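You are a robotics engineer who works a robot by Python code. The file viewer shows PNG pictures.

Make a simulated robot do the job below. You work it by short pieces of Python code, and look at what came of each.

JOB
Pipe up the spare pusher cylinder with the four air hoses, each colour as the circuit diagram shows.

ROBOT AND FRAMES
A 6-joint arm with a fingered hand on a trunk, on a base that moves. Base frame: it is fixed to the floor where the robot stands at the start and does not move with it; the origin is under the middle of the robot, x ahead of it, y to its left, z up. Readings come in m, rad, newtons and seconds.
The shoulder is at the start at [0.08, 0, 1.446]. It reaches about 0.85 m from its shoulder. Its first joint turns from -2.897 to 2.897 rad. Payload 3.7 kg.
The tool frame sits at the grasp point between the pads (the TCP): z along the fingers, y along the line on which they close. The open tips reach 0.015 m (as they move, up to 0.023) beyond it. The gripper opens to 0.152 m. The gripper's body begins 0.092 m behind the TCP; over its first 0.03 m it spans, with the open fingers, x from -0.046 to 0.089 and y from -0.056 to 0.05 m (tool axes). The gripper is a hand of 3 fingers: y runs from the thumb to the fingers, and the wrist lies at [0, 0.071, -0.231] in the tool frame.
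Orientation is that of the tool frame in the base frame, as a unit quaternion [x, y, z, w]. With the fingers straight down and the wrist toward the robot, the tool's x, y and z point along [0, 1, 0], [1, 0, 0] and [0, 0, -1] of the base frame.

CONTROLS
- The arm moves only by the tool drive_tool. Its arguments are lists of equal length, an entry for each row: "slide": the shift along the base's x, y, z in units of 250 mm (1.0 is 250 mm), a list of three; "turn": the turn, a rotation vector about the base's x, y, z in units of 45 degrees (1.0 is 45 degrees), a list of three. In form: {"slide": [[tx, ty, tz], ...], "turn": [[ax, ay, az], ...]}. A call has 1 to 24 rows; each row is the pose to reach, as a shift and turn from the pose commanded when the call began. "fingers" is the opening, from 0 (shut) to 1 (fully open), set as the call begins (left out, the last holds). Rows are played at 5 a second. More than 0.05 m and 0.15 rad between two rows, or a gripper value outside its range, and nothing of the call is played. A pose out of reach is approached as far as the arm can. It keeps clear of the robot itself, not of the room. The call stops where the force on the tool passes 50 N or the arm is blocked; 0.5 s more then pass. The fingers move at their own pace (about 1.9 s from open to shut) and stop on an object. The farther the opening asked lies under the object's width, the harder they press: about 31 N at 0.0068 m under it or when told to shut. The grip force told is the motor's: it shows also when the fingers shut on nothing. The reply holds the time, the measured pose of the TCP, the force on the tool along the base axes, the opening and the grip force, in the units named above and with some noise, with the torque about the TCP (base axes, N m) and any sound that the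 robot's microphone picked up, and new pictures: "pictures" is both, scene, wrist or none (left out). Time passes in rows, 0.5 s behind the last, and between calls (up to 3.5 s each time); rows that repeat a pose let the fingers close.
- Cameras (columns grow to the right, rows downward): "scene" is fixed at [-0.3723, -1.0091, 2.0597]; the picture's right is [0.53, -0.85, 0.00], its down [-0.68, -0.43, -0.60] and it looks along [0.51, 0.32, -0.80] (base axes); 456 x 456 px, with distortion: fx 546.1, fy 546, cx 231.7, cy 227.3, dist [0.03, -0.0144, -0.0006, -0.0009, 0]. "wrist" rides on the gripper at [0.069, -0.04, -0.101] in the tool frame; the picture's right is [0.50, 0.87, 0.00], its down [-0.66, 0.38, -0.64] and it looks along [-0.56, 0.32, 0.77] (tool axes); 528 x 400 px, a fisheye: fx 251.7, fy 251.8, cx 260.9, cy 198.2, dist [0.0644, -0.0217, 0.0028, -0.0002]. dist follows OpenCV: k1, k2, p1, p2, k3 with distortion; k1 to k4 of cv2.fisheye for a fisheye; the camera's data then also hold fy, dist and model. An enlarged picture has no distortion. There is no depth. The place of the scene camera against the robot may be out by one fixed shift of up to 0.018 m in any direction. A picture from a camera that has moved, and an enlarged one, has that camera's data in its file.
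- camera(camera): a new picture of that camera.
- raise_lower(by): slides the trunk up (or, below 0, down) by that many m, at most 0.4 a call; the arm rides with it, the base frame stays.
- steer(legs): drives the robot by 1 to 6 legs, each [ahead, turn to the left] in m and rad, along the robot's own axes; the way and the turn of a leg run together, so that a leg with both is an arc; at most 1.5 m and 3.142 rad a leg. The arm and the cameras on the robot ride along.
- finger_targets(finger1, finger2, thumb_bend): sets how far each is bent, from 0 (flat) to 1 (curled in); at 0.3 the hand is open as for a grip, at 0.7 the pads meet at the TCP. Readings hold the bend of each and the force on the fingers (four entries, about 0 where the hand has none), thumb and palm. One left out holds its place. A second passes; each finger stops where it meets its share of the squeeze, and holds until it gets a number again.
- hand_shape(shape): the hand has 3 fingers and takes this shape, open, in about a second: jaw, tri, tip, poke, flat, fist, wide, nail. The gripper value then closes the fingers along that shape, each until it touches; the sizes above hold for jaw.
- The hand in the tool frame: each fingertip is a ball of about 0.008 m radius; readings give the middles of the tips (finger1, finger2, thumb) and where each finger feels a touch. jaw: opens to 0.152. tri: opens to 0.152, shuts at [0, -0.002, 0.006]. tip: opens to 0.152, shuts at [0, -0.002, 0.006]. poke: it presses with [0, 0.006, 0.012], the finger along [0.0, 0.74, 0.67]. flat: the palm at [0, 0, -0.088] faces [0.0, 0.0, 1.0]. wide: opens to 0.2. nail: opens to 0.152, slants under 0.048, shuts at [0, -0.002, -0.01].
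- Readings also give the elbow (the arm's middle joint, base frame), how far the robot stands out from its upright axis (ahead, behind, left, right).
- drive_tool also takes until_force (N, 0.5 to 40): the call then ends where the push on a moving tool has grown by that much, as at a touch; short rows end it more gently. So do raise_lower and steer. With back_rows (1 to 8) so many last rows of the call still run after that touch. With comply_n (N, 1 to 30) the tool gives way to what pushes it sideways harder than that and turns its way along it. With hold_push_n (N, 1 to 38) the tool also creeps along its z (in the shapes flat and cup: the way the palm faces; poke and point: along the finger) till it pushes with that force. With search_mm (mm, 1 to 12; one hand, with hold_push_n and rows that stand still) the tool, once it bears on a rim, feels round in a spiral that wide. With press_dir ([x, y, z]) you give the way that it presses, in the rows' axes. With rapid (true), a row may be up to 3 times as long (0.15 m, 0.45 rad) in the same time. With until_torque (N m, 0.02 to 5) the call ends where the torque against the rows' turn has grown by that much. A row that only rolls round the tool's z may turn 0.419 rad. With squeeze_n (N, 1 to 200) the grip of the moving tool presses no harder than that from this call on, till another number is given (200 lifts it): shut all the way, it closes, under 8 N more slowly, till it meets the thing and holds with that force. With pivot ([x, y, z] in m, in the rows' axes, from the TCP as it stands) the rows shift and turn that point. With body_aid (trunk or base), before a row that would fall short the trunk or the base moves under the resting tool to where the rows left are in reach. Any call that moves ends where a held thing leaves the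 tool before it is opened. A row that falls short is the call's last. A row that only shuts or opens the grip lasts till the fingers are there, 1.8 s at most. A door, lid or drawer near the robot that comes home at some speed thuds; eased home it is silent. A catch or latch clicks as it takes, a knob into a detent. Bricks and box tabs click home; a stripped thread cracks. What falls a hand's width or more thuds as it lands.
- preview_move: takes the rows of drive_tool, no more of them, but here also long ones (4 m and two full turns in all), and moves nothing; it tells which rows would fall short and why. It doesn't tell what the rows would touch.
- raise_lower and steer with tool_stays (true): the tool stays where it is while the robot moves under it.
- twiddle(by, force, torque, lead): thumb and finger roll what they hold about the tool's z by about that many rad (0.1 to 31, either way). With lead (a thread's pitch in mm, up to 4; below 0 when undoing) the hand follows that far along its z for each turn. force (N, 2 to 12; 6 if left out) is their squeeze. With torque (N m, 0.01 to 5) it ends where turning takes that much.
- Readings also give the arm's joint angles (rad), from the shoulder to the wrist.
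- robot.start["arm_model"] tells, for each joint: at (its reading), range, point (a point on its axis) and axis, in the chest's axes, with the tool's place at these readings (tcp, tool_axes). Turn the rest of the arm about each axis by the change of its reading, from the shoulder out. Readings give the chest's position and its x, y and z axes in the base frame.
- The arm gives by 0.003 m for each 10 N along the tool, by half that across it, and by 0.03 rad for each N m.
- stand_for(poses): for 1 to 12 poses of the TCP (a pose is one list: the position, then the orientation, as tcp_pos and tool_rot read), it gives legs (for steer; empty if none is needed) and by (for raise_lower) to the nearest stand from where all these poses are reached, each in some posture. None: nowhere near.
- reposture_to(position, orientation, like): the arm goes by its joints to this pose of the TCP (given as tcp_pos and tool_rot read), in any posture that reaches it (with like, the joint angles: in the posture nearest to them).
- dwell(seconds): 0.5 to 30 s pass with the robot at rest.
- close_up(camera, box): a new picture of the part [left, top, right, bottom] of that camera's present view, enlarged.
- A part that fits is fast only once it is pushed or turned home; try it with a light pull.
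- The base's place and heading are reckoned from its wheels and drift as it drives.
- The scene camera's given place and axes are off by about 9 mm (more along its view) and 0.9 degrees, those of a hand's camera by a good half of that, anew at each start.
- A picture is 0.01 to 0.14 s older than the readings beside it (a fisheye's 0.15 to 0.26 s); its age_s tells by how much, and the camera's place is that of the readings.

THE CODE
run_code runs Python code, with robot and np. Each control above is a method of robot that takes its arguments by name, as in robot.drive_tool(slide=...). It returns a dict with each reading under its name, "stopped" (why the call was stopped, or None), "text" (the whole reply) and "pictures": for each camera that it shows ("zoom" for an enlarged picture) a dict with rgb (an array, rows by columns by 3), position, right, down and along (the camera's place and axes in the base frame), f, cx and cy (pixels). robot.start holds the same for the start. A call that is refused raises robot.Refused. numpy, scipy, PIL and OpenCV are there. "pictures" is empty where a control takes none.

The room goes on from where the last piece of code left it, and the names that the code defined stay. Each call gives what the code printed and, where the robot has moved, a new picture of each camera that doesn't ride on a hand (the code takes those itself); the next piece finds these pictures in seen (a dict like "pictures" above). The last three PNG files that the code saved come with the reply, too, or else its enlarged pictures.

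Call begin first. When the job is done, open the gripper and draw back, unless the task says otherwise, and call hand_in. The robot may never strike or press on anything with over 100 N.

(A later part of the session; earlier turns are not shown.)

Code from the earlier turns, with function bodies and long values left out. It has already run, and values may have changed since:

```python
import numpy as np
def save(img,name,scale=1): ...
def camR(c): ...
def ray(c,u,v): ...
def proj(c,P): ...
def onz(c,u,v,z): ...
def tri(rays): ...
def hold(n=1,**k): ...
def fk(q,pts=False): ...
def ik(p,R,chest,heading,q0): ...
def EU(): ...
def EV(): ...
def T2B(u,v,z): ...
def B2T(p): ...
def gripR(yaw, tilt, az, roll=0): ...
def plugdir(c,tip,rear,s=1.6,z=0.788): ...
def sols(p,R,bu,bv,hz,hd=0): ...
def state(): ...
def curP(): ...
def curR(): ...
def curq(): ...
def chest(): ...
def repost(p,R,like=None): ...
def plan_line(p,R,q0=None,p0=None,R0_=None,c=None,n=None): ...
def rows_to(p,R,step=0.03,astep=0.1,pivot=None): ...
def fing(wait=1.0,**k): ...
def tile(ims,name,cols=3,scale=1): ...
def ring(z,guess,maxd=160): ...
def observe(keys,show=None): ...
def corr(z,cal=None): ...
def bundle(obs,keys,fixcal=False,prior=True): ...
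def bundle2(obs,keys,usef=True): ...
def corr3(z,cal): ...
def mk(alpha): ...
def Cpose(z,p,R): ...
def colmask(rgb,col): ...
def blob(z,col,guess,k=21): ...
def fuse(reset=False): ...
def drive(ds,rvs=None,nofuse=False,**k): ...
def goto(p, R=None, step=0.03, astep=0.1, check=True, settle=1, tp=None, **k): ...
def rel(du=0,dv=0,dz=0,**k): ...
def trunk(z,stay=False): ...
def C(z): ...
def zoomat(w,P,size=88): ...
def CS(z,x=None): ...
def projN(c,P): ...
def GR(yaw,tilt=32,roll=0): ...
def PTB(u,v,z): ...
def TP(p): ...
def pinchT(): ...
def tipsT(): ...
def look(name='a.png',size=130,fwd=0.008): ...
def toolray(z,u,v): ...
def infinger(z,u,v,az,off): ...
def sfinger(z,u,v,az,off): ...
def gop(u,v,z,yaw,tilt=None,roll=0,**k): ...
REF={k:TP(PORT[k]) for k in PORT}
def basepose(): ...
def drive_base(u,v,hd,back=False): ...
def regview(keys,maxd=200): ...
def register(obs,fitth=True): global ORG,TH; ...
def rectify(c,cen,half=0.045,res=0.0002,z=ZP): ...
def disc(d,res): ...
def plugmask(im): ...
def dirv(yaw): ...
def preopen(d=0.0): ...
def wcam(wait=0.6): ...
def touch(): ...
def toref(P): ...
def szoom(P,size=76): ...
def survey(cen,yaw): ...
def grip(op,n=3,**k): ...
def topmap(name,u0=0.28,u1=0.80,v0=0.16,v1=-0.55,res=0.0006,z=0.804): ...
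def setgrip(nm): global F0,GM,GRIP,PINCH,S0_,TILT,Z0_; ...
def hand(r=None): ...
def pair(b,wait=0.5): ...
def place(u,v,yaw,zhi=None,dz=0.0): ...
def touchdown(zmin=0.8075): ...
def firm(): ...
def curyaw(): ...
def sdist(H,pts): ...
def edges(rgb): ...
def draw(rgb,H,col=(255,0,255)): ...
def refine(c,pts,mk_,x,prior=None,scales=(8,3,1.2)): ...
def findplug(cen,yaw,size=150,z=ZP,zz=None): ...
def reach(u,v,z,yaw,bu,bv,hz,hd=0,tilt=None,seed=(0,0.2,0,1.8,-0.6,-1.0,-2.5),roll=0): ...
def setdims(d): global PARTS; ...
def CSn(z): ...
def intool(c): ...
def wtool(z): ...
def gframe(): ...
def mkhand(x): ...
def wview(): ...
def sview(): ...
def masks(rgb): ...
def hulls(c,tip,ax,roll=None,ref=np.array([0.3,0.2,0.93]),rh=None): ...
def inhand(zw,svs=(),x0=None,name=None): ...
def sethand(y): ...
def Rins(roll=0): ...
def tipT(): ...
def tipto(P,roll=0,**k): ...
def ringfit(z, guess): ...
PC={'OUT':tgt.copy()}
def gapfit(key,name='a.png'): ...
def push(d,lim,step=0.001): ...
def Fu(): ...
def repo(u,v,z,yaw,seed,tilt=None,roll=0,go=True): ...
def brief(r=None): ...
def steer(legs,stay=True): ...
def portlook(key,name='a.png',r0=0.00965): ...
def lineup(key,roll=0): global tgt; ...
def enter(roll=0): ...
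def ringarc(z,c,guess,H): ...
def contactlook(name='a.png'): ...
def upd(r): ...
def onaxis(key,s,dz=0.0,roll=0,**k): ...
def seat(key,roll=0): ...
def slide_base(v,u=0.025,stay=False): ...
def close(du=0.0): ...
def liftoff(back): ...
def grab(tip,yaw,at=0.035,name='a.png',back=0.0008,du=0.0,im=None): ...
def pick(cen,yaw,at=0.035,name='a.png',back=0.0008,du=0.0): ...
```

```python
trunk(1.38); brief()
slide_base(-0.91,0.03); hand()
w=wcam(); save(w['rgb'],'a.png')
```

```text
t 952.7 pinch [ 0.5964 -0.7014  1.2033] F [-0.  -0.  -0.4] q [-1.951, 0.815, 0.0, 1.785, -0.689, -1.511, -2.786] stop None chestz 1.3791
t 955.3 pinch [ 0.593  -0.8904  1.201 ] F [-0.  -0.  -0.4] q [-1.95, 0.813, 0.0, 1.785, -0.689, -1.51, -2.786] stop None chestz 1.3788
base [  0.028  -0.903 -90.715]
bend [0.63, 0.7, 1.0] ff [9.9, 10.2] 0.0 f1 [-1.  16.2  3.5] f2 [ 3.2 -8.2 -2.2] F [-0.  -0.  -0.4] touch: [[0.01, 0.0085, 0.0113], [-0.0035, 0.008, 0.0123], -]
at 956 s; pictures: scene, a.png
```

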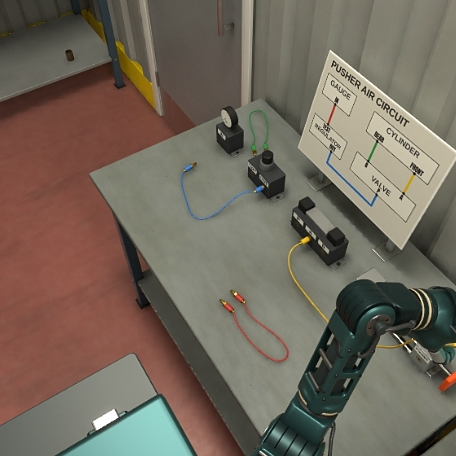

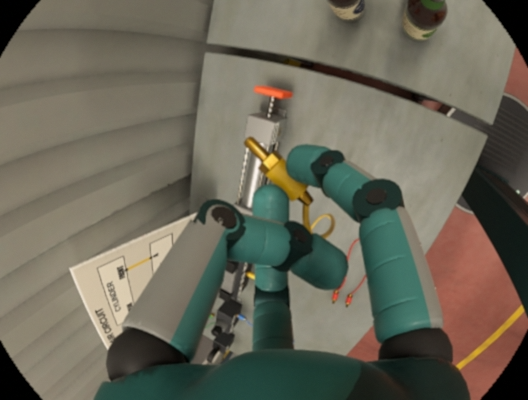

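```python
trunk(1.23); brief()
gop(0.60,-0.84,0.96,-8,step=0.015,astep=0.06); brief(); hand()
w=wcam(); save(w['rgb'],'a.png')
```

```text
t 958.5 pinch [ 0.5936 -0.8902  1.0549] F [-0.2 -0.1 -0.2] q [-1.95, 0.815, 0.0, 1.784, -0.688, -1.51, -2.786] stop None chestz 1.2297
t 960.7 pinch [ 0.5997 -0.8402  0.9584] F [-0.2 -0.1 -0.2] q [-1.979, 0.616, 0.0, 1.731, -0.543, -1.227, -2.744] stop None chestz 1.2297
bend [0.63, 0.7, 1.0] ff [9.9, 10.2] 0.0 f1 [-1.  16.2  3.5] f2 [ 3.2 -8.2 -2.2] F [-0.2 -0.1 -0.2] touch: [[0.01, 0.0093, 0.0106], [-0.0044, 0.0082, 0.0129], -]
at 961 s; pictures: scene, a.png
```

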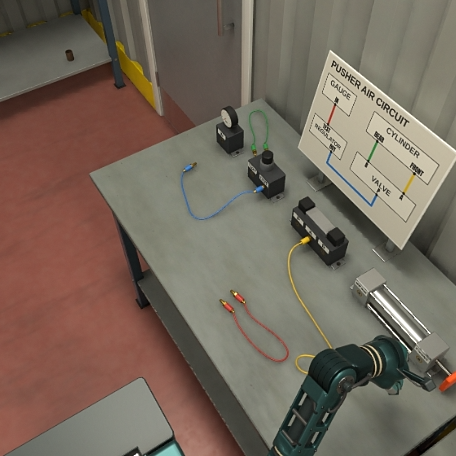

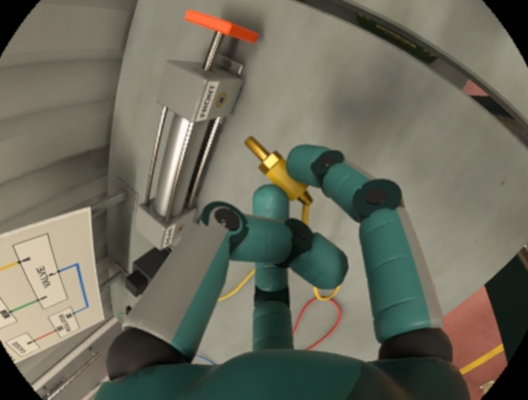

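```python
obs=[];ims=[]
o,i=regview(['FRONT','REAR']); obs+=o; ims+=i
gop(0.61,-0.83,0.89,-5,step=0.012,astep=0.06); o,i=regview(['FRONT','REAR']); obs+=o; ims+=i
gop(0.61,-0.74,0.89,-10,step=0.012,astep=0.06); o,i=regview(['FRONT','REAR']); obs+=o; ims+=i
print([k for k,_ in obs]); tile(ims,'a.png',3,1.0); save(wcam()['rgb'],'b.png')
```

```text
['FRONT', 'REAR', 'FRONT', 'REAR', 'REAR']
at 968 s; pictures: scene, a.png, b.png
```

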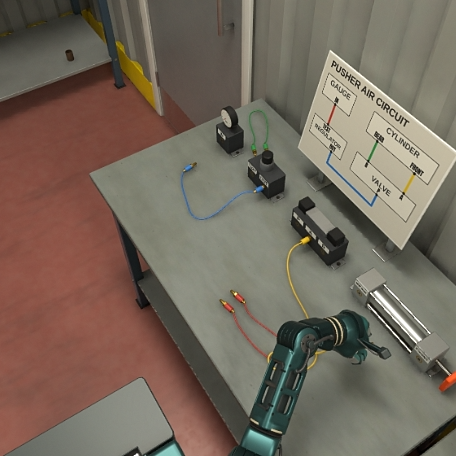

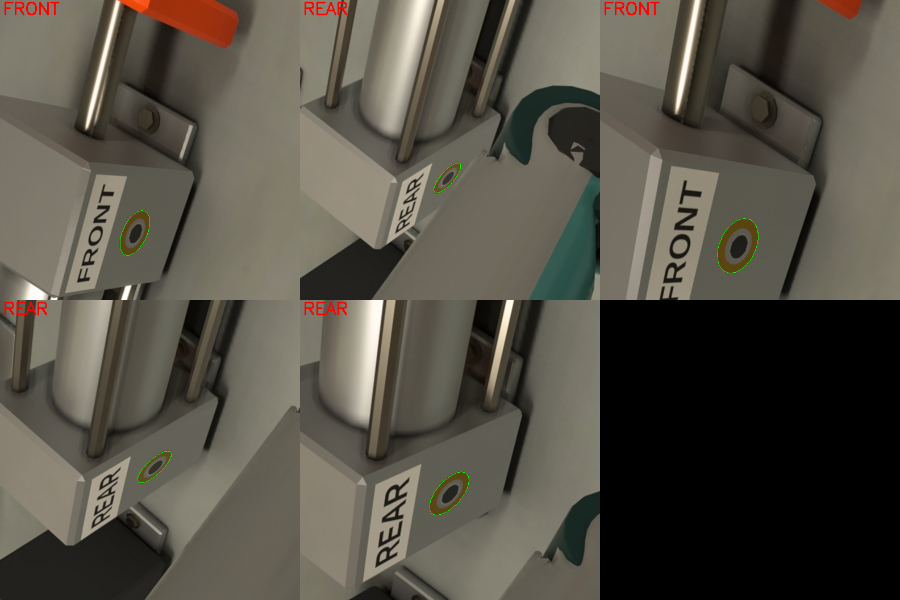

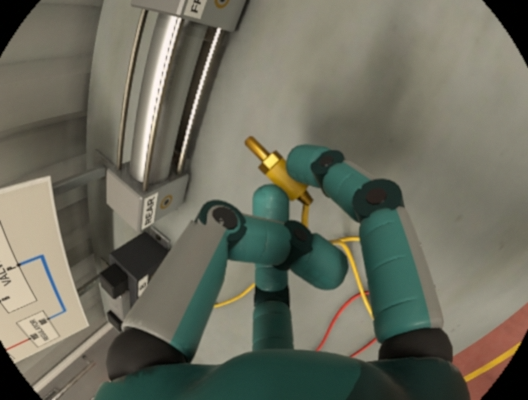

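```python
def tri(rs):
    A=sum(np.eye(3)-np.outer(d,d) for o,d in rs); b=sum((np.eye(3)-np.outer(d,d))@o for o,d in rs); return np.linalg.solve(A,b)
for k in ('FRONT','REAR'):
    P=tri([r for kk,r in obs if kk==k]); print(k,TP(P),(TP(P)-REF[k])*1000)
REF['FRONT'][2]=0.840; REF['REAR'][2]=0.840
register(obs)
for k in ('FRONT','REAR'):
    P=tri([r for kk,r in obs if kk==k]); print(k,TP(P),(TP(P)-REF[k])*1000)
gop(0.61,-0.85,0.88,-5,step=0.012,astep=0.06); brief()
lineup('FRONT')
```

```text
FRONT [ 0.7246 -0.8301  0.8437] [ 0.7728 24.9053  1.5153]
REAR [ 0.7247 -0.6243  0.843 ] [ 0.8538 19.8113  1.1641]
registered [ 0.0033  0.0253 -0.0005] res [('FRONT', 1.8), ('REAR', 1.1), ('FRONT', 0.6), ('REAR', 1.2), ('REAR', 2.7)] base [  0.025  -0.928 -90.685]
FRONT [ 0.7214 -0.8553  0.8437] [-2.4309 -0.3643  3.7449]
REAR [ 0.7213 -0.6496  0.843 ] [-2.4555 -5.4583  2.9813]
t 969.7 pinch [ 0.6101 -0.8503  0.8799] F [-0.2  0.3 -0.2] q [-1.976, 0.545, 0.0, 1.534, -0.555, -0.981, -2.63] stop None chestz 1.2297
in hand: tip fwd 36.1 right 7.3 up -5.5  yaw(right) 5.8 pitch(up) -1.4 [-0.04 -0.06 43.41 -0.06] [498]
port by plane [0.  0.4 0.7] r 9.38 | by height [0.3 0.8 0. ] | by size [ 1.7  2.4 -2.9]
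port by plane [ 0.  -0.3  2.7] r 9.26 | by height [1.1 1.1 0. ] | by size [ 2.1  2.3 -2.4]
t 975.3 pinch [ 0.6759 -0.849   0.8415] F [-0.   0.1 -0.2] q [-1.873, 0.656, 0.0, 1.155, -0.328, -0.597, -2.805] stop None chestz 1.2297
tgt-ref [ 1.9  2.1 -1.9]
at 975 s; pictures: scene, b.png, a.png
```

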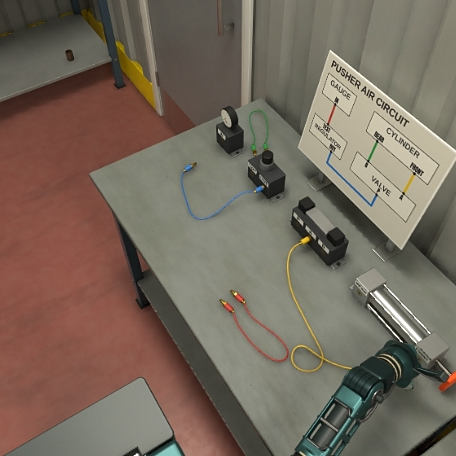

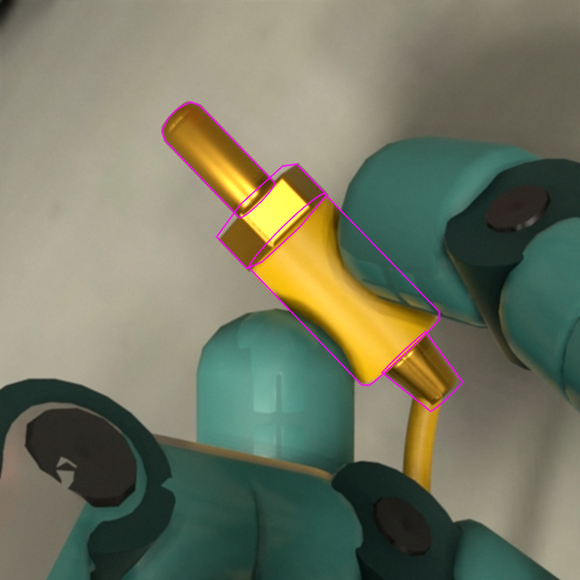

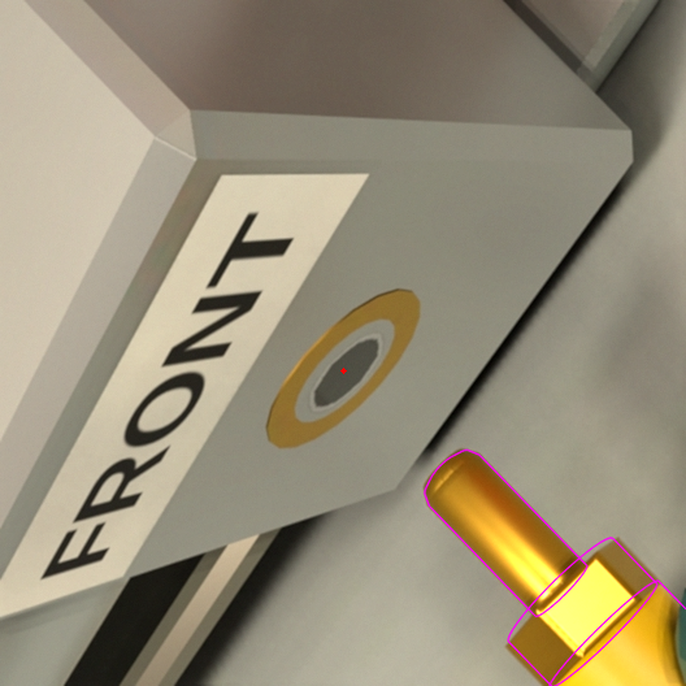

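```python
tgt=REF['FRONT']+np.array([1.3,1.4,-0.5])/1000; PC['FRONT']=tgt.copy()
ok=enter(); print(ok, Fu())
```

```text
pinch read [-31.5   4.3   3.8] stopped in row 12: the force on the tool changed by as much 
bend [0.63, 0.7, 1.0] ff [10.3, 10.3] 0.1 f1 [-1.  16.2  3.5] f2 [ 4.1 -7.4 -0.8] F [-0.8 -0.8  0.3] touch: [[0.0108, 0.0088, 0.0112], [-0.0027, 0.007, 0.013], -]
False -1.2309211684336316
at 981 s; pictures: scene, a.png
```

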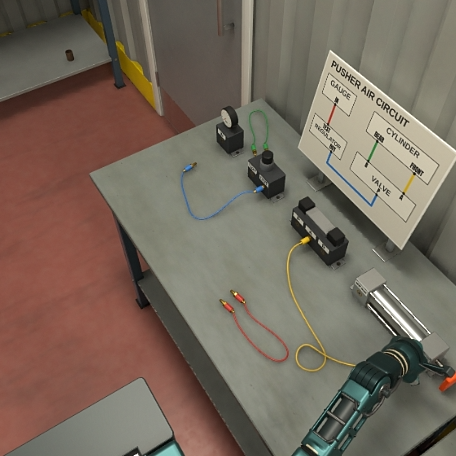

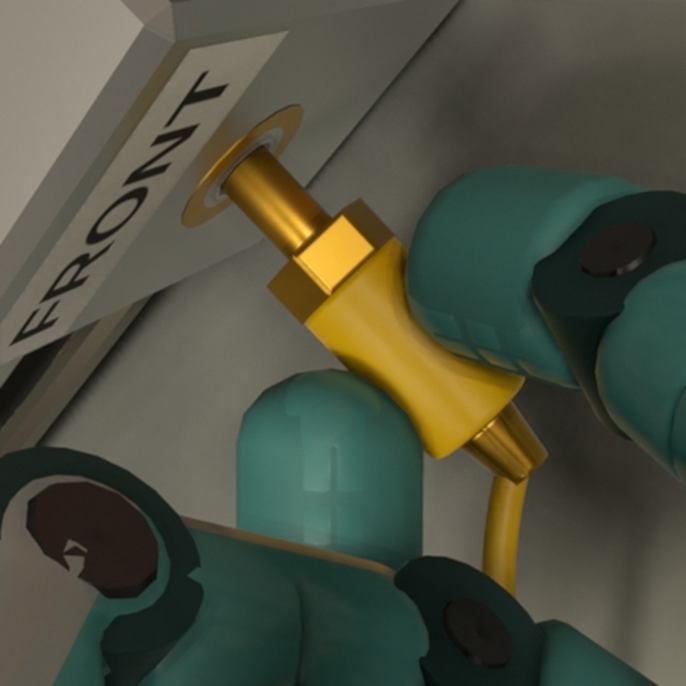

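```python
for i in range(4):
    r=push(0.004,7)
    if Fu()<-7: break
look('a.png',130); print(Fu())
```

```text
pinch read [-31.5   3.5   3.5] 
bend [0.63, 0.7, 1.0] ff [9.3, 9.3] 0.0 f1 [-1.  16.2  3.5] f2 [ 4.2 -6.6 -1.7] F [-6.  -0.1  0.2] touch: [[0.0099, 0.0084, 0.0113], [-0.002, 0.0073, 0.0116], -]
pinch read [-25.9   2.8   5.1] 
bend [0.63, 0.71, 1.0] ff [9.4, 9.1] 0.0 f1 [-1.  16.2  3.5] f2 [ 4.2 -6.6 -1.7] F [-5.3 -0.6  0.1] touch: [[0.011, 0.0089, 0.0109], [-0.0028, 0.0071, 0.0117], -]
pinch read [-23.5   3.    4.8] 
bend [0.63, 0.71, 1.0] ff [9.3, 9.3] 0.0 f1 [-1.  16.2  3.5] f2 [ 4.2 -6.6 -1.7] F [-8.4 -0.5  1.5] touch: [[0.0116, 0.0091, 0.0107], [-0.0028, 0.0068, 0.0114], -]
-8.867408357238038
at 987 s; pictures: scene, a.png
```

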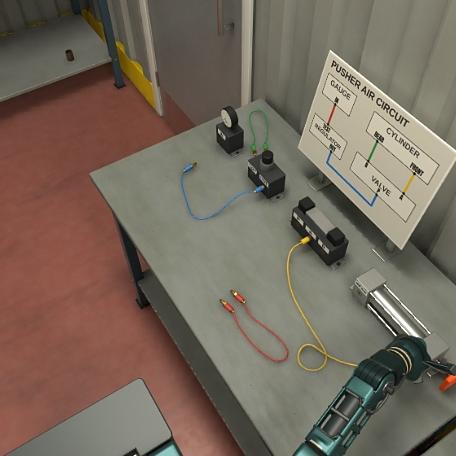

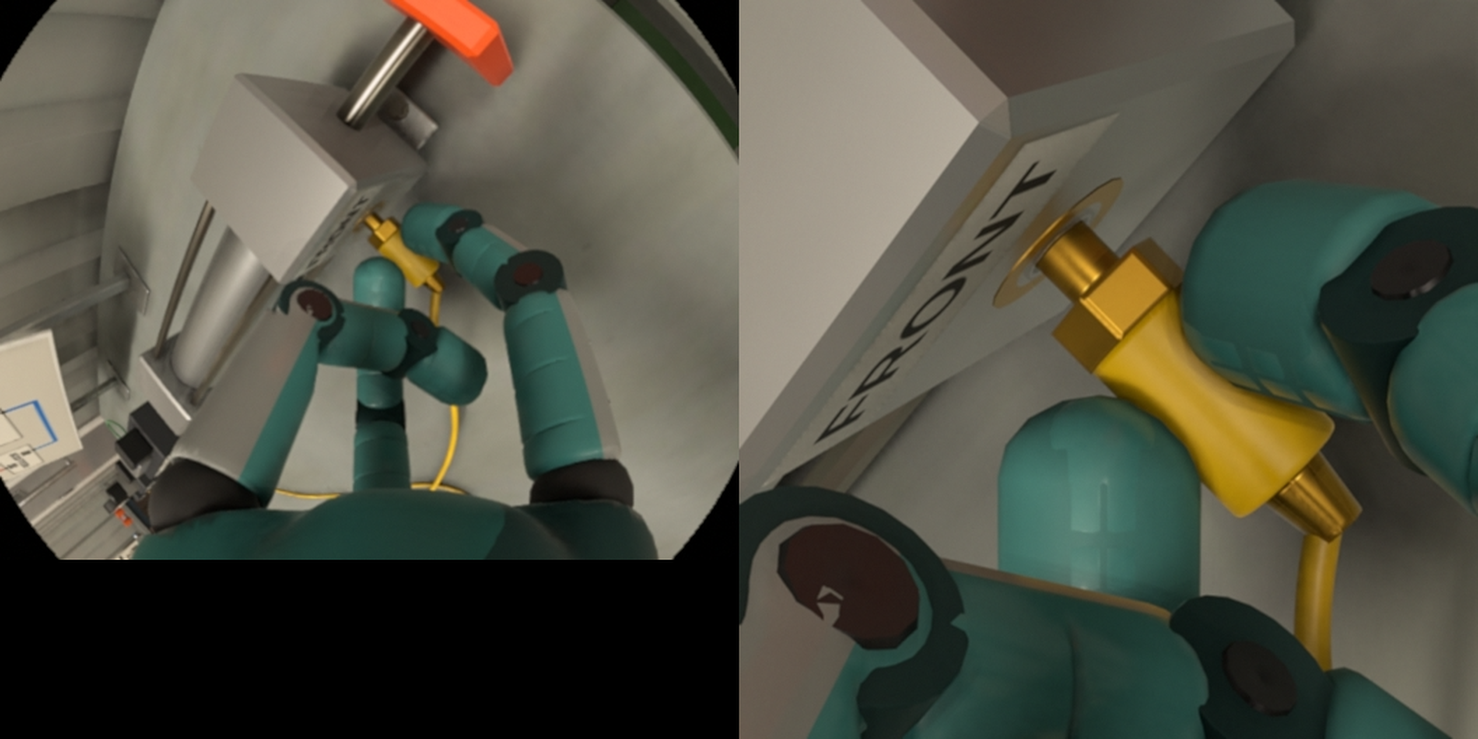

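```python
snap=seat('FRONT'); print('snap',snap)
```

```text
bend [0.61, 0.61, 1.0] ff [0.0, 0.0] 0.0 f1 [-4.2 22.3  0.6] f2 [ -5.  -22.3   0.2] F [ 0.1 -0.1  0. ] None
gap 6.5 mm [-0.9 -0.1  0.8 -0.5] 343
bend [0.7, 0.69, 1.0] ff [9.9, 4.3] 0.0 f1 [ 3.1  7.5 -0.5] f2 [ 3.8 -9.4  0. ] F [-2.6 -0.5  0.5] touch: [[0.0034, 0.0049, 0.0075], [-0.0017, 0.0045, 0.0079], -]
pinch read [-45.4   0.2   1.7] 
bend [0.7, 0.69, 1.0] ff [10.1, 4.6] 0.0 f1 [ 3.1  7.5 -0.5] f2 [ 3.8 -9.4  0. ] F [-5.6 -0.3 -0.4] touch: [[0.0029, 0.0048, 0.0074], [-0.0032, 0.0054, 0.0069], -]
pinch read [-44.9  -0.3   0. ] 
bend [0.69, 0.69, 1.0] ff [9.9, 5.2] 0.0 f1 [ 2.4  8.9 -0.5] f2 [ 3.8 -9.4  0. ] F [-9.  -0.3 -0.2] touch: [[0.0025, 0.0052, 0.0068], [-0.0028, 0.006, 0.0072], -]
pinch read [-42.6   0.    2.1] 
bend [0.68, 0.68, 1.0] ff [12.7, 6.9] 0.0 f1 [3.  8.9 2.1] f2 [ 2.8 -9.4  2.8] F [-10.2  -0.6   1.6] touch: [[0.0047, 0.0035, 0.0103], [-0.005, 0.0029, 0.0115], -]
pinch read [-39.1  -0.5   1.7] 
bend [0.67, 0.68, 1.0] ff [6.4, 4.7] 0.0 f1 [ 1.9 11.2  2.3] f2 [ 2.3 -9.6  2.1] F [-11.2  -0.5   0.2] touch: [[0.0068, 0.0037, 0.0097], [-0.0064, 0.0019, 0.011], -]
   >>> heard: snap
pinch read [-36.9  -0.6   0.2] 
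bend [0.68, 0.68, 1.0] ff [11.9, 9.2] 0.0 f1 [2.3 9.6 1. ] f2 [ 2.5 -9.   1.4] F [-13.3  -0.8   0.1] touch: [[0.0057, 0.0026, 0.0094], [-0.0062, 0.0016, 0.0093], -]
pinch read [-36.7  -0.6   0. ] 
bend [0.68, 0.68, 1.0] ff [13.3, 10.4] 0.0 f1 [2.3 9.6 1. ] f2 [ 2.5 -9.   1.4] F [-16.9  -0.7   1.3] touch: [[0.0062, 0.0032, 0.0095], [-0.0058, 0.0026, 0.0094], -]
pull 4.7 N
gap 0.6 mm [-0.8 -0.   0.5 -0.7] 280
snap True
at 1017 s; pictures: scene, b.png, a.png, c.png
```

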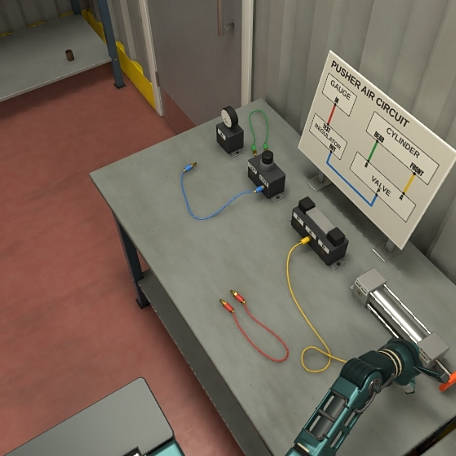

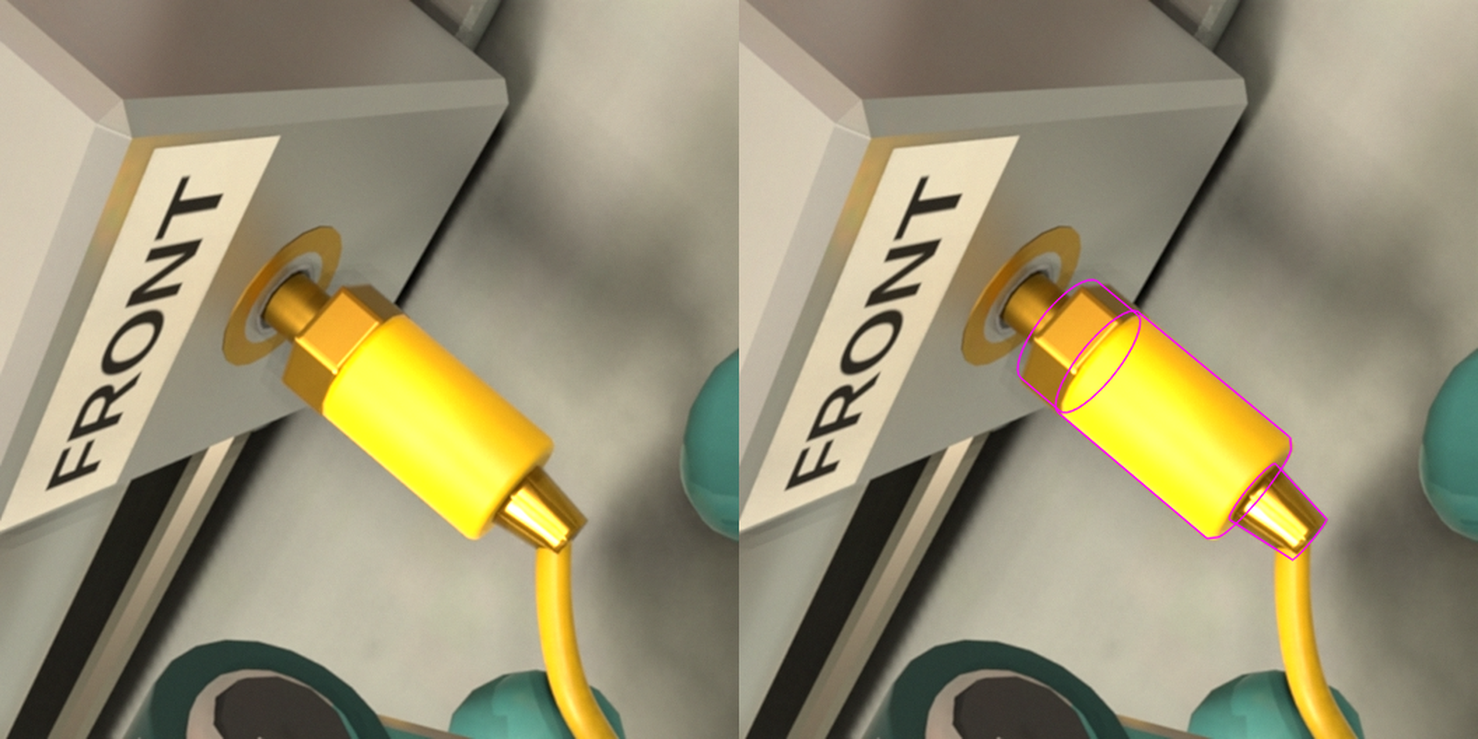

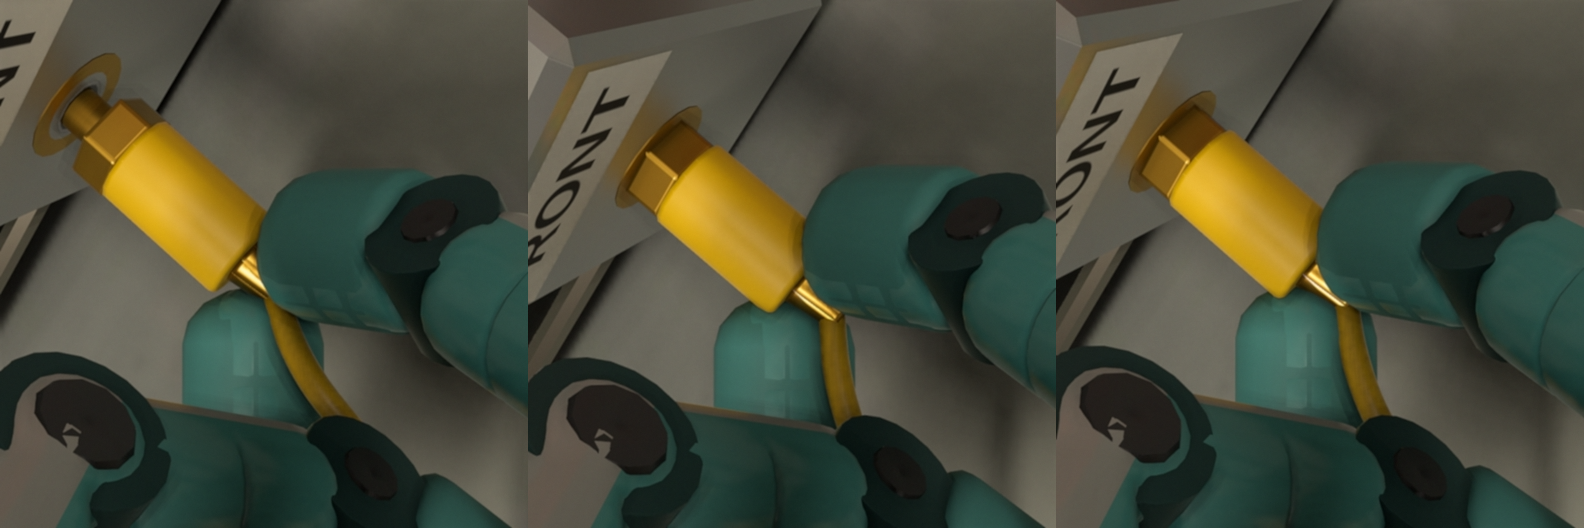

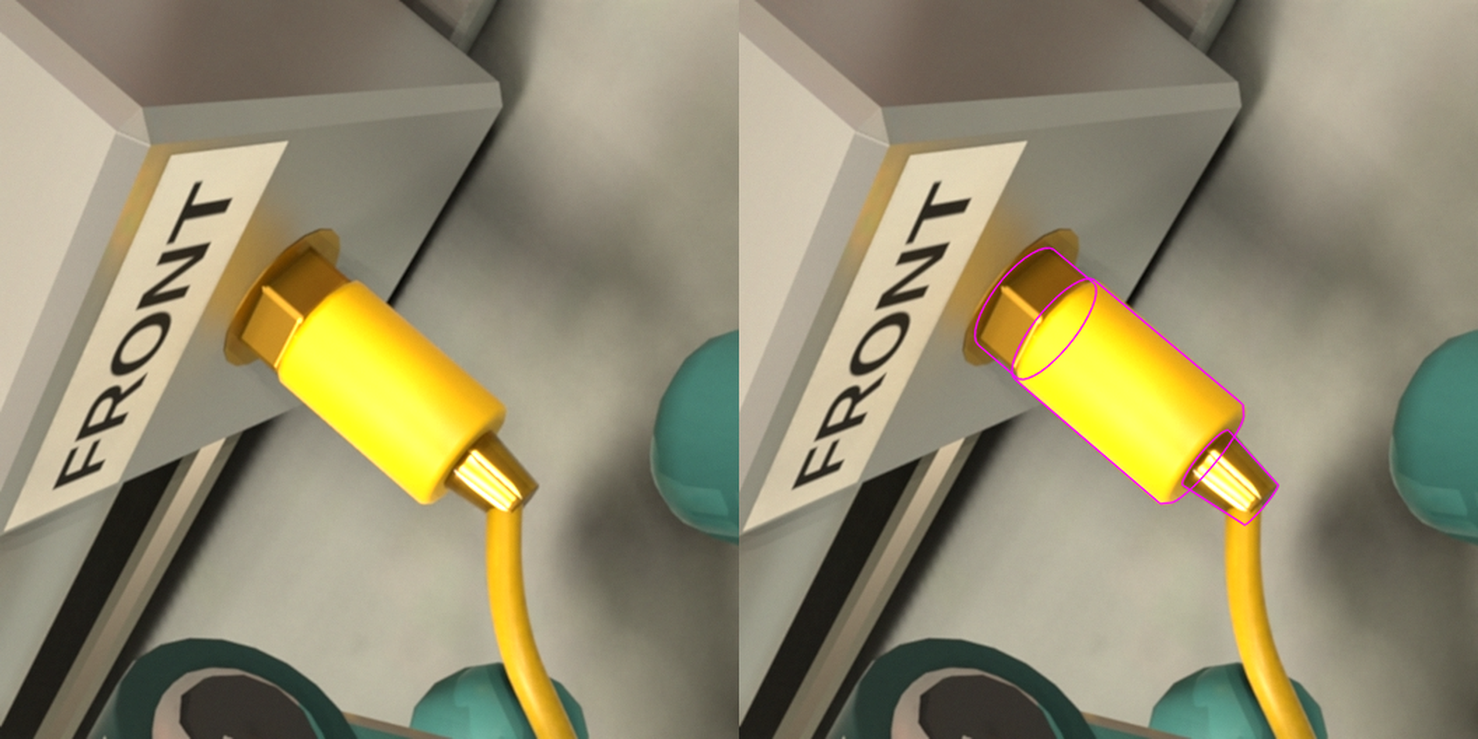

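```python
rel(dz=0.04,du=-0.015,step=0.01); brief()
gop(0.58,-0.86,1.02,-10,step=0.02); brief()
trunk(1.26)
slide_base(-0.55,0.028); slide_base(-0.22,0.028)
topmap('a.png',0.30,0.98,0.16,-0.95,0.0008)
```

```text
t 1018.0 pinch [ 0.662  -0.8533  0.8855] F [ 0. -0. -0.] q [-1.906, 0.667, 0.0, 1.325, -0.417, -0.831, -2.738] stop None chestz 1.23
t 1020.1 pinch [ 0.5798 -0.8602  1.02  ] F [ 0. -0. -0.] q [-2.016, 0.717, 0.0, 1.827, -0.578, -1.417, -2.81] stop None chestz 1.23
t 1023.5 pinch [ 0.5849 -0.5055  1.05  ] F [ 0. -0. -0.] q [-2.016, 0.723, 0.0, 1.827, -0.576, -1.421, -2.813] stop None chestz 1.2585
base [  0.033  -0.577 -90.628]
t 1026.3 pinch [ 0.5771 -0.1481  1.0504] F [ 0. -0. -0.] q [-2.016, 0.723, 0.0, 1.827, -0.576, -1.421, -2.813] stop None chestz 1.2582
base [  0.024  -0.235 -89.138]
at 1026 s; pictures: scene, a.png
```

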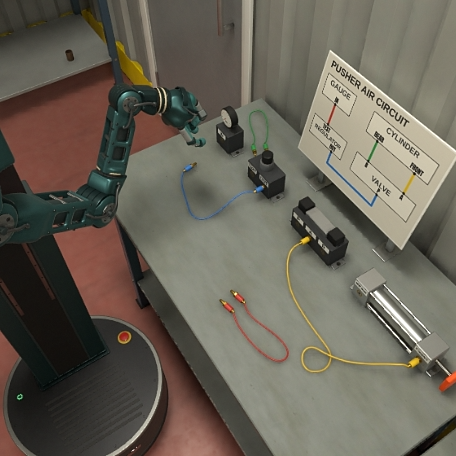

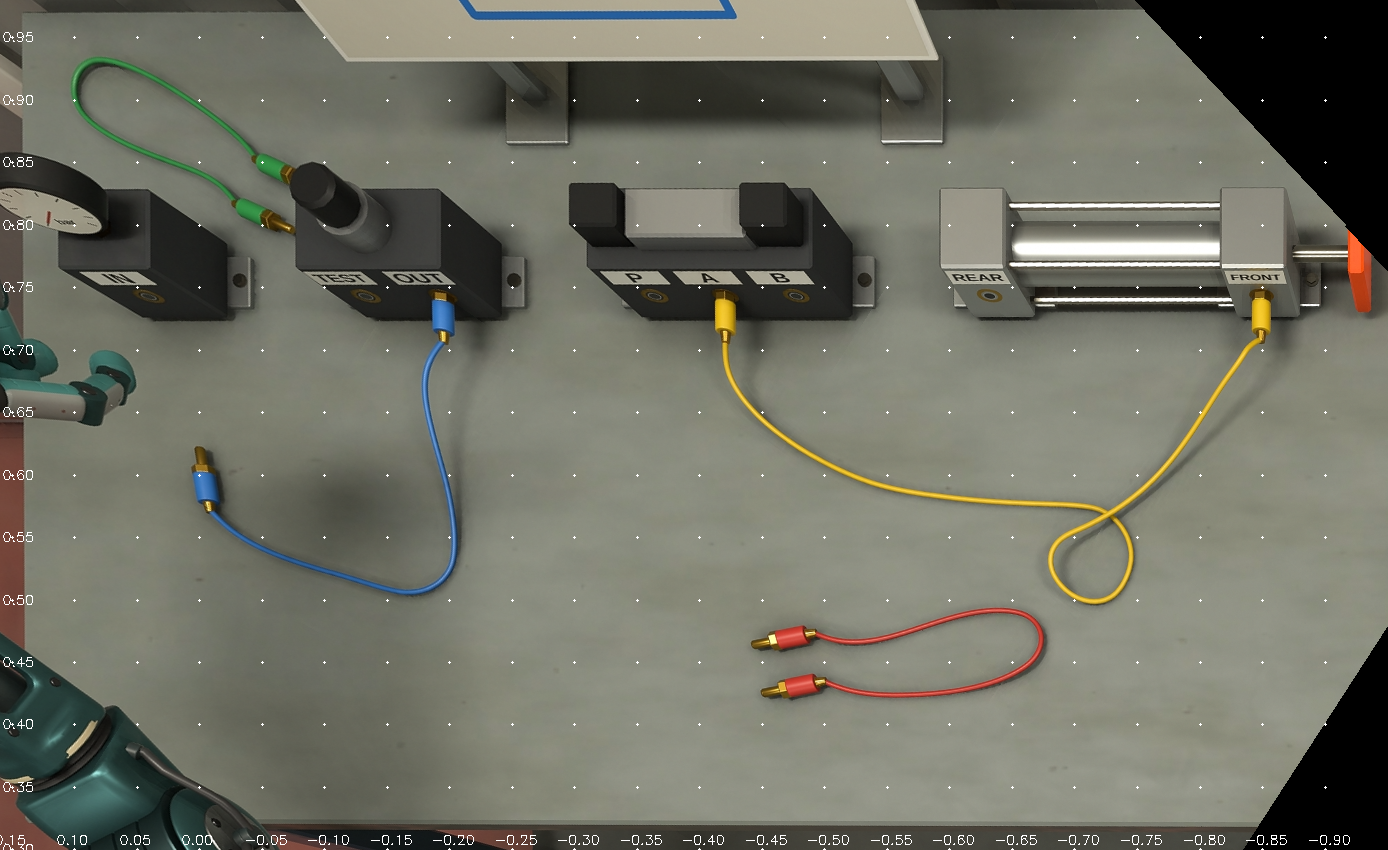

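```python
obs=[];ims=[]
gop(0.60,-0.12,0.92,-5,step=0.02); o,i=regview(['IN','TEST']); obs+=o; ims+=i
gop(0.60,-0.03,0.89,0,step=0.02); o,i=regview(['IN','TEST']); obs+=o; ims+=i
print([k for k,_ in obs]); tile(ims,'a.png',4,1.0); brief()
```

```text
['IN', 'TEST', 'IN']
t 1031.2 pinch [ 0.6    -0.0295  0.8903] F [0.  0.  0.1] q [-2.162, 0.653, 0.0, 1.262, -0.744, -0.916, -2.396] stop None chestz 1.2582
at 1031 s; pictures: scene, a.png
```

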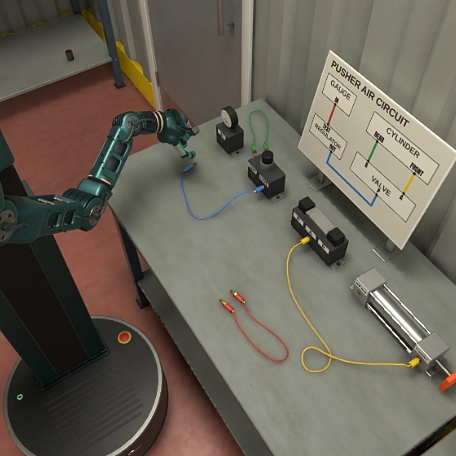

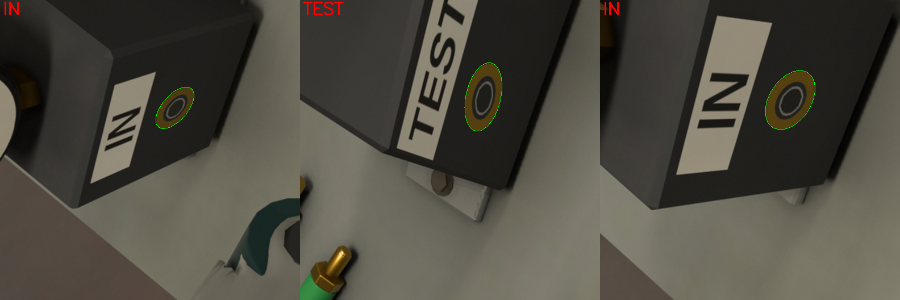

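```python
register(obs)
ok,yaw=pick((0.597,-0.004),7); print(ok,yaw); brief()
```

```text
registered [ 0.0003 -0.0228  0.0042] res [('IN', 0.2), ('TEST', 0.1), ('IN', 0.3)] base [  0.023  -0.209 -89.378]
plug tip [622.   -1.4] yaw 8.9 score 2215 inliers 324
bend [0.63, 0.63, 1.0] ff [0.1, 0.9] 0.0 f1 [-3.3 19.1 -1. ] f2 [ -1.9 -18.5   0.3] F [-0.2  0.1  1.2] touch: [-, [-0.0133, 0.0141, 0.0156], -]
down at [ 0.5875 -0.0069  0.8124]
bend [0.63, 0.63, 1.0] ff [0.0, 0.1] 0.0 f1 [-3.4 19.1 -1. ] f2 [ -3.8 -18.5   0.1] F [-0.2 -0.1 -0.2] None
bend [0.65, 0.66, 1.0] ff [0.2, 0.4] 0.0 f1 [-0.1 15.3  0.3] f2 [ -0.4 -13.9  -0.9] F [0.1 0.  0. ] None
bend [0.66, 0.66, 1.0] ff [4.6, 5.7] 0.1 f1 [ 0.9 12.1  2.4] f2 [  1.2 -12.1   2.8] F [-1.2  0.8  2.5] touch: [[0.0068, 0.0081, 0.011], [-0.0069, 0.0075, 0.0092], -]
bend [0.66, 0.66, 1.0] ff [3.8, 3.7] 0.0 f1 [ 1.3 12.8  3.2] f2 [  1.2 -12.1   2.8] F [-0.4 -0.3 -0.1] touch: [[0.0072, 0.0086, 0.0119], [-0.0069, 0.0082, 0.0106], -]
held True
True 8.925606822804749
t 1048.9 pinch [ 0.5875 -0.0069  0.8212] F [0.3 0.  0. ] q [-2.126, 0.539, 0.0, 1.208, -0.658, -0.668, -2.447] stop None chestz 1.2582
at 1049 s; pictures: scene, a.png
```

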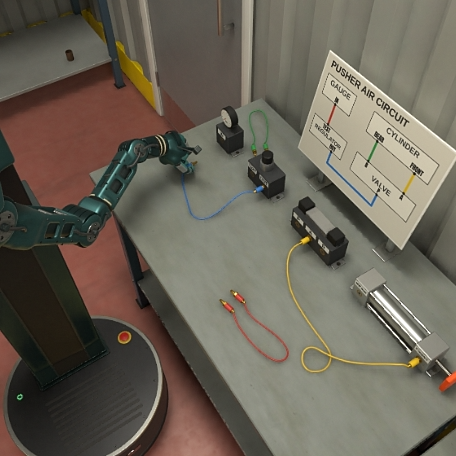

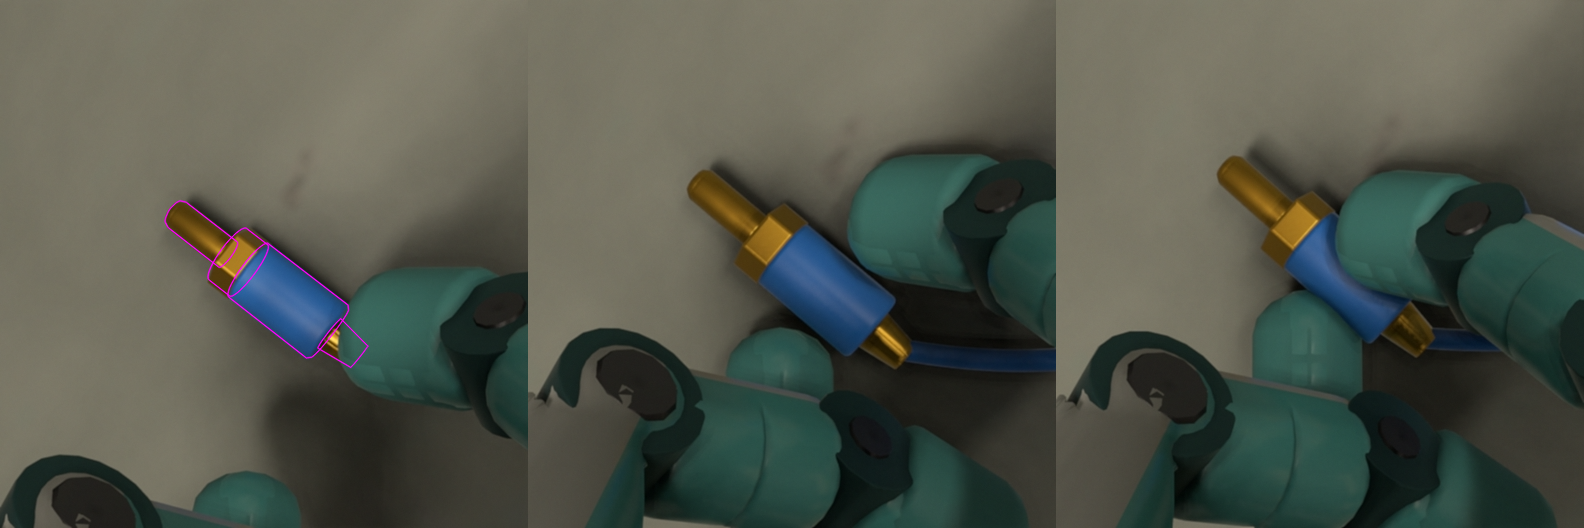

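```python
rel(dz=0.02,step=0.008); firm(); zw=wview(); y=inhand(zw,name='b.png'); sethand(y)
gop(0.58,-0.08,1.02,0,step=0.015); brief()
gop(0.56,-0.18,1.08,-5,step=0.015); brief(); hand()
save(szoom(PTB(0.58,-0.2,0.9),150)['rgb'],'a.png')
```

```text
bend [0.68, 0.66, 1.0] ff [9.7, 9.7] 0.0 f1 [ 2.4 10.4  0.6] f2 [  0.4 -12.3   2.3] F [-0.  -0.  -0.5] touch: [[0.0059, 0.0083, 0.0093], [-0.0071, 0.0082, 0.0094], -]
in hand: tip fwd 36.3 right -1.4 up -5.9  yaw(right) -1.4 pitch(up) 0.5 [-0.03 -0.1  33.99 -0.17] [448]
t 1056.9 pinch [ 0.5803 -0.0801  1.0199] F [ 0.3 -0.  -0.5] q [-2.046, 0.679, 0.0, 1.763, -0.476, -1.295, -2.819] stop None chestz 1.2582
t 1059.0 pinch [ 0.5601 -0.18    1.0798] F [ 0.3 -0.  -0.5] q [-1.874, 0.717, 0.0, 2.026, -0.375, -1.55, -2.99] stop None chestz 1.2582
bend [0.68, 0.66, 1.0] ff [9.3, 9.4] 0.0 f1 [ 2.4 10.4  0.6] f2 [  0.4 -12.3   2.3] F [ 0.3 -0.  -0.5] touch: [[0.0064, 0.0071, 0.009], [-0.0072, 0.0082, 0.0098], -]
at 1059 s; pictures: scene, b.png, a.png
```

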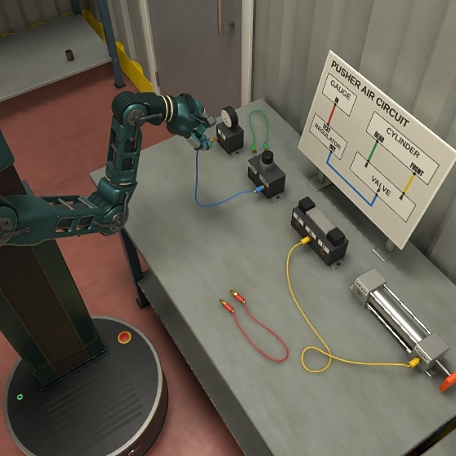

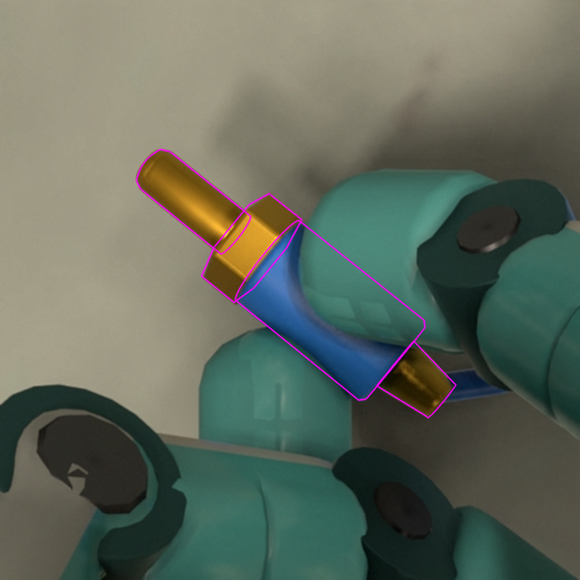

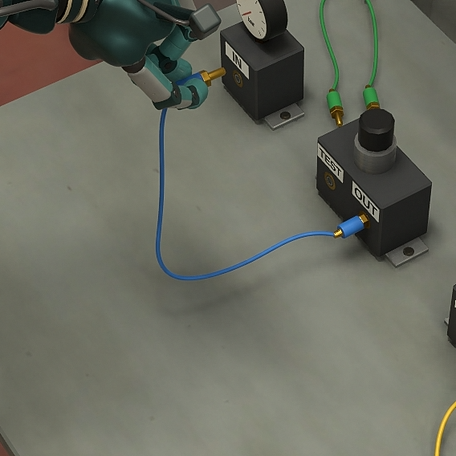

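```python
slide_base(-0.33,0.025,stay=False); 
gop(0.59,-0.24,1.04,-5,step=0.015); brief()
slide_base(-0.44,0.025,stay=False); 
trunk(1.24)
obs=[];ims=[]
gop(0.60,-0.36,0.93,-5,step=0.012); o,i=regview(['P','B'],110); obs+=o; ims+=i
gop(0.61,-0.39,0.885,-5,step=0.012); o,i=regview(['P','B','TEST'],110); obs+=o; ims+=i
print([k for k,_ in obs]); tile(ims,'a.png',5,1.0); brief(); hand()
```

```text
t 1060.5 pinch [ 0.5621 -0.2977  1.0777] F [ 0.3 -0.  -0.5] q [-1.874, 0.717, 0.0, 2.025, -0.375, -1.548, -2.986] stop None chestz 1.2592
base [  0.023  -0.322 -89.493]
t 1062.0 pinch [ 0.5895 -0.2403  1.0409] F [ 0.3 -0.  -0.5] q [-1.984, 0.712, 0.0, 1.803, -0.489, -1.365, -2.843] stop None chestz 1.259
t 1063.9 pinch [ 0.5905 -0.3581  1.0412] F [ 0.3 -0.  -0.5] q [-1.983, 0.712, 0.0, 1.805, -0.487, -1.365, -2.843] stop None chestz 1.2578
base [  0.027  -0.442 -89.264]
['P', 'P', 'TEST']
t 1069.5 pinch [ 0.6096 -0.3901  0.8854] F [ 0.2 -0.1  0.1] q [-1.899, 0.494, 0.0, 1.6, -0.492, -0.963, -2.69] stop None chestz 1.2422
bend [0.68, 0.66, 1.0] ff [9.1, 9.1] 0.0 f1 [ 2.4 10.4  0.6] f2 [  0.4 -12.3   2.3] F [ 0.2 -0.1  0.1] touch: [[0.0057, 0.007, 0.0089], [-0.007, 0.0085, 0.0105], -]
at 1070 s; pictures: scene, a.png
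```

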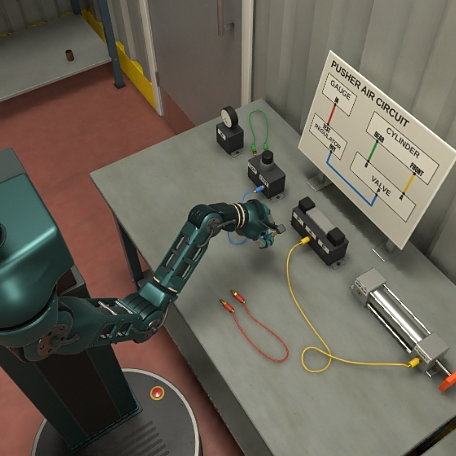

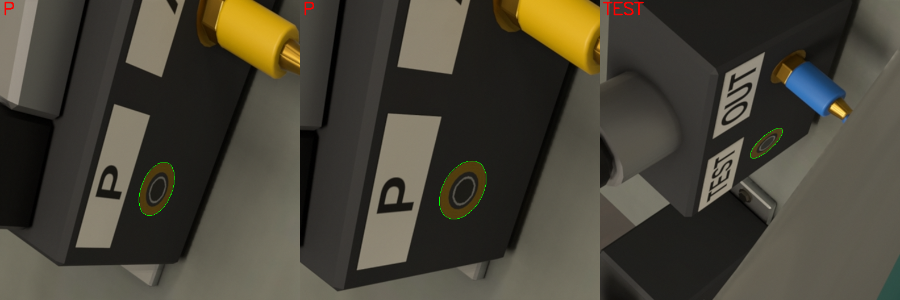

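```python
REF['P'][2]=0.840; REF['A'][2]=0.840; REF['B'][2]=0.840
register(obs)
lineup('P')
w=wcam(); s=szoom(PTB(0.69,-0.40,0.85),76); tile([w['rgb'],s['rgb']],'c.png',2,1.5)
```

```text
registered [ 0.0001  0.0066 -0.0017] res [('P', 0.3), ('P', 0.4), ('TEST', 0.5)] base [  0.027  -0.449 -89.167]
in hand: tip fwd 36.6 right -1.6 up -6.3  yaw(right) -1.3 pitch(up) 0.8 [-0.04 -0.1  35.36 -0.16] [436]
port by plane [ 0.   1.3 -0.9] r 9.78 | by height [-0.4  0.8  0. ] | by size [-0.8  0.3  0.8]
port by plane [ 0.   1.  -0.1] r 9.78 | by height [-0.  1.  0.] | by size [-0.7  0.1  1.6]
t 1075.4 pinch [ 0.6734 -0.3852  0.8479] F [ 0.   0.2 -0.2] q [-1.857, 0.663, 0.0, 1.15, -0.49, -0.682, -2.628] stop None chestz 1.2422
tgt-ref [-0.6  0.3  1.3]
at 1076 s; pictures: scene, b.png, a.png, c.png
```

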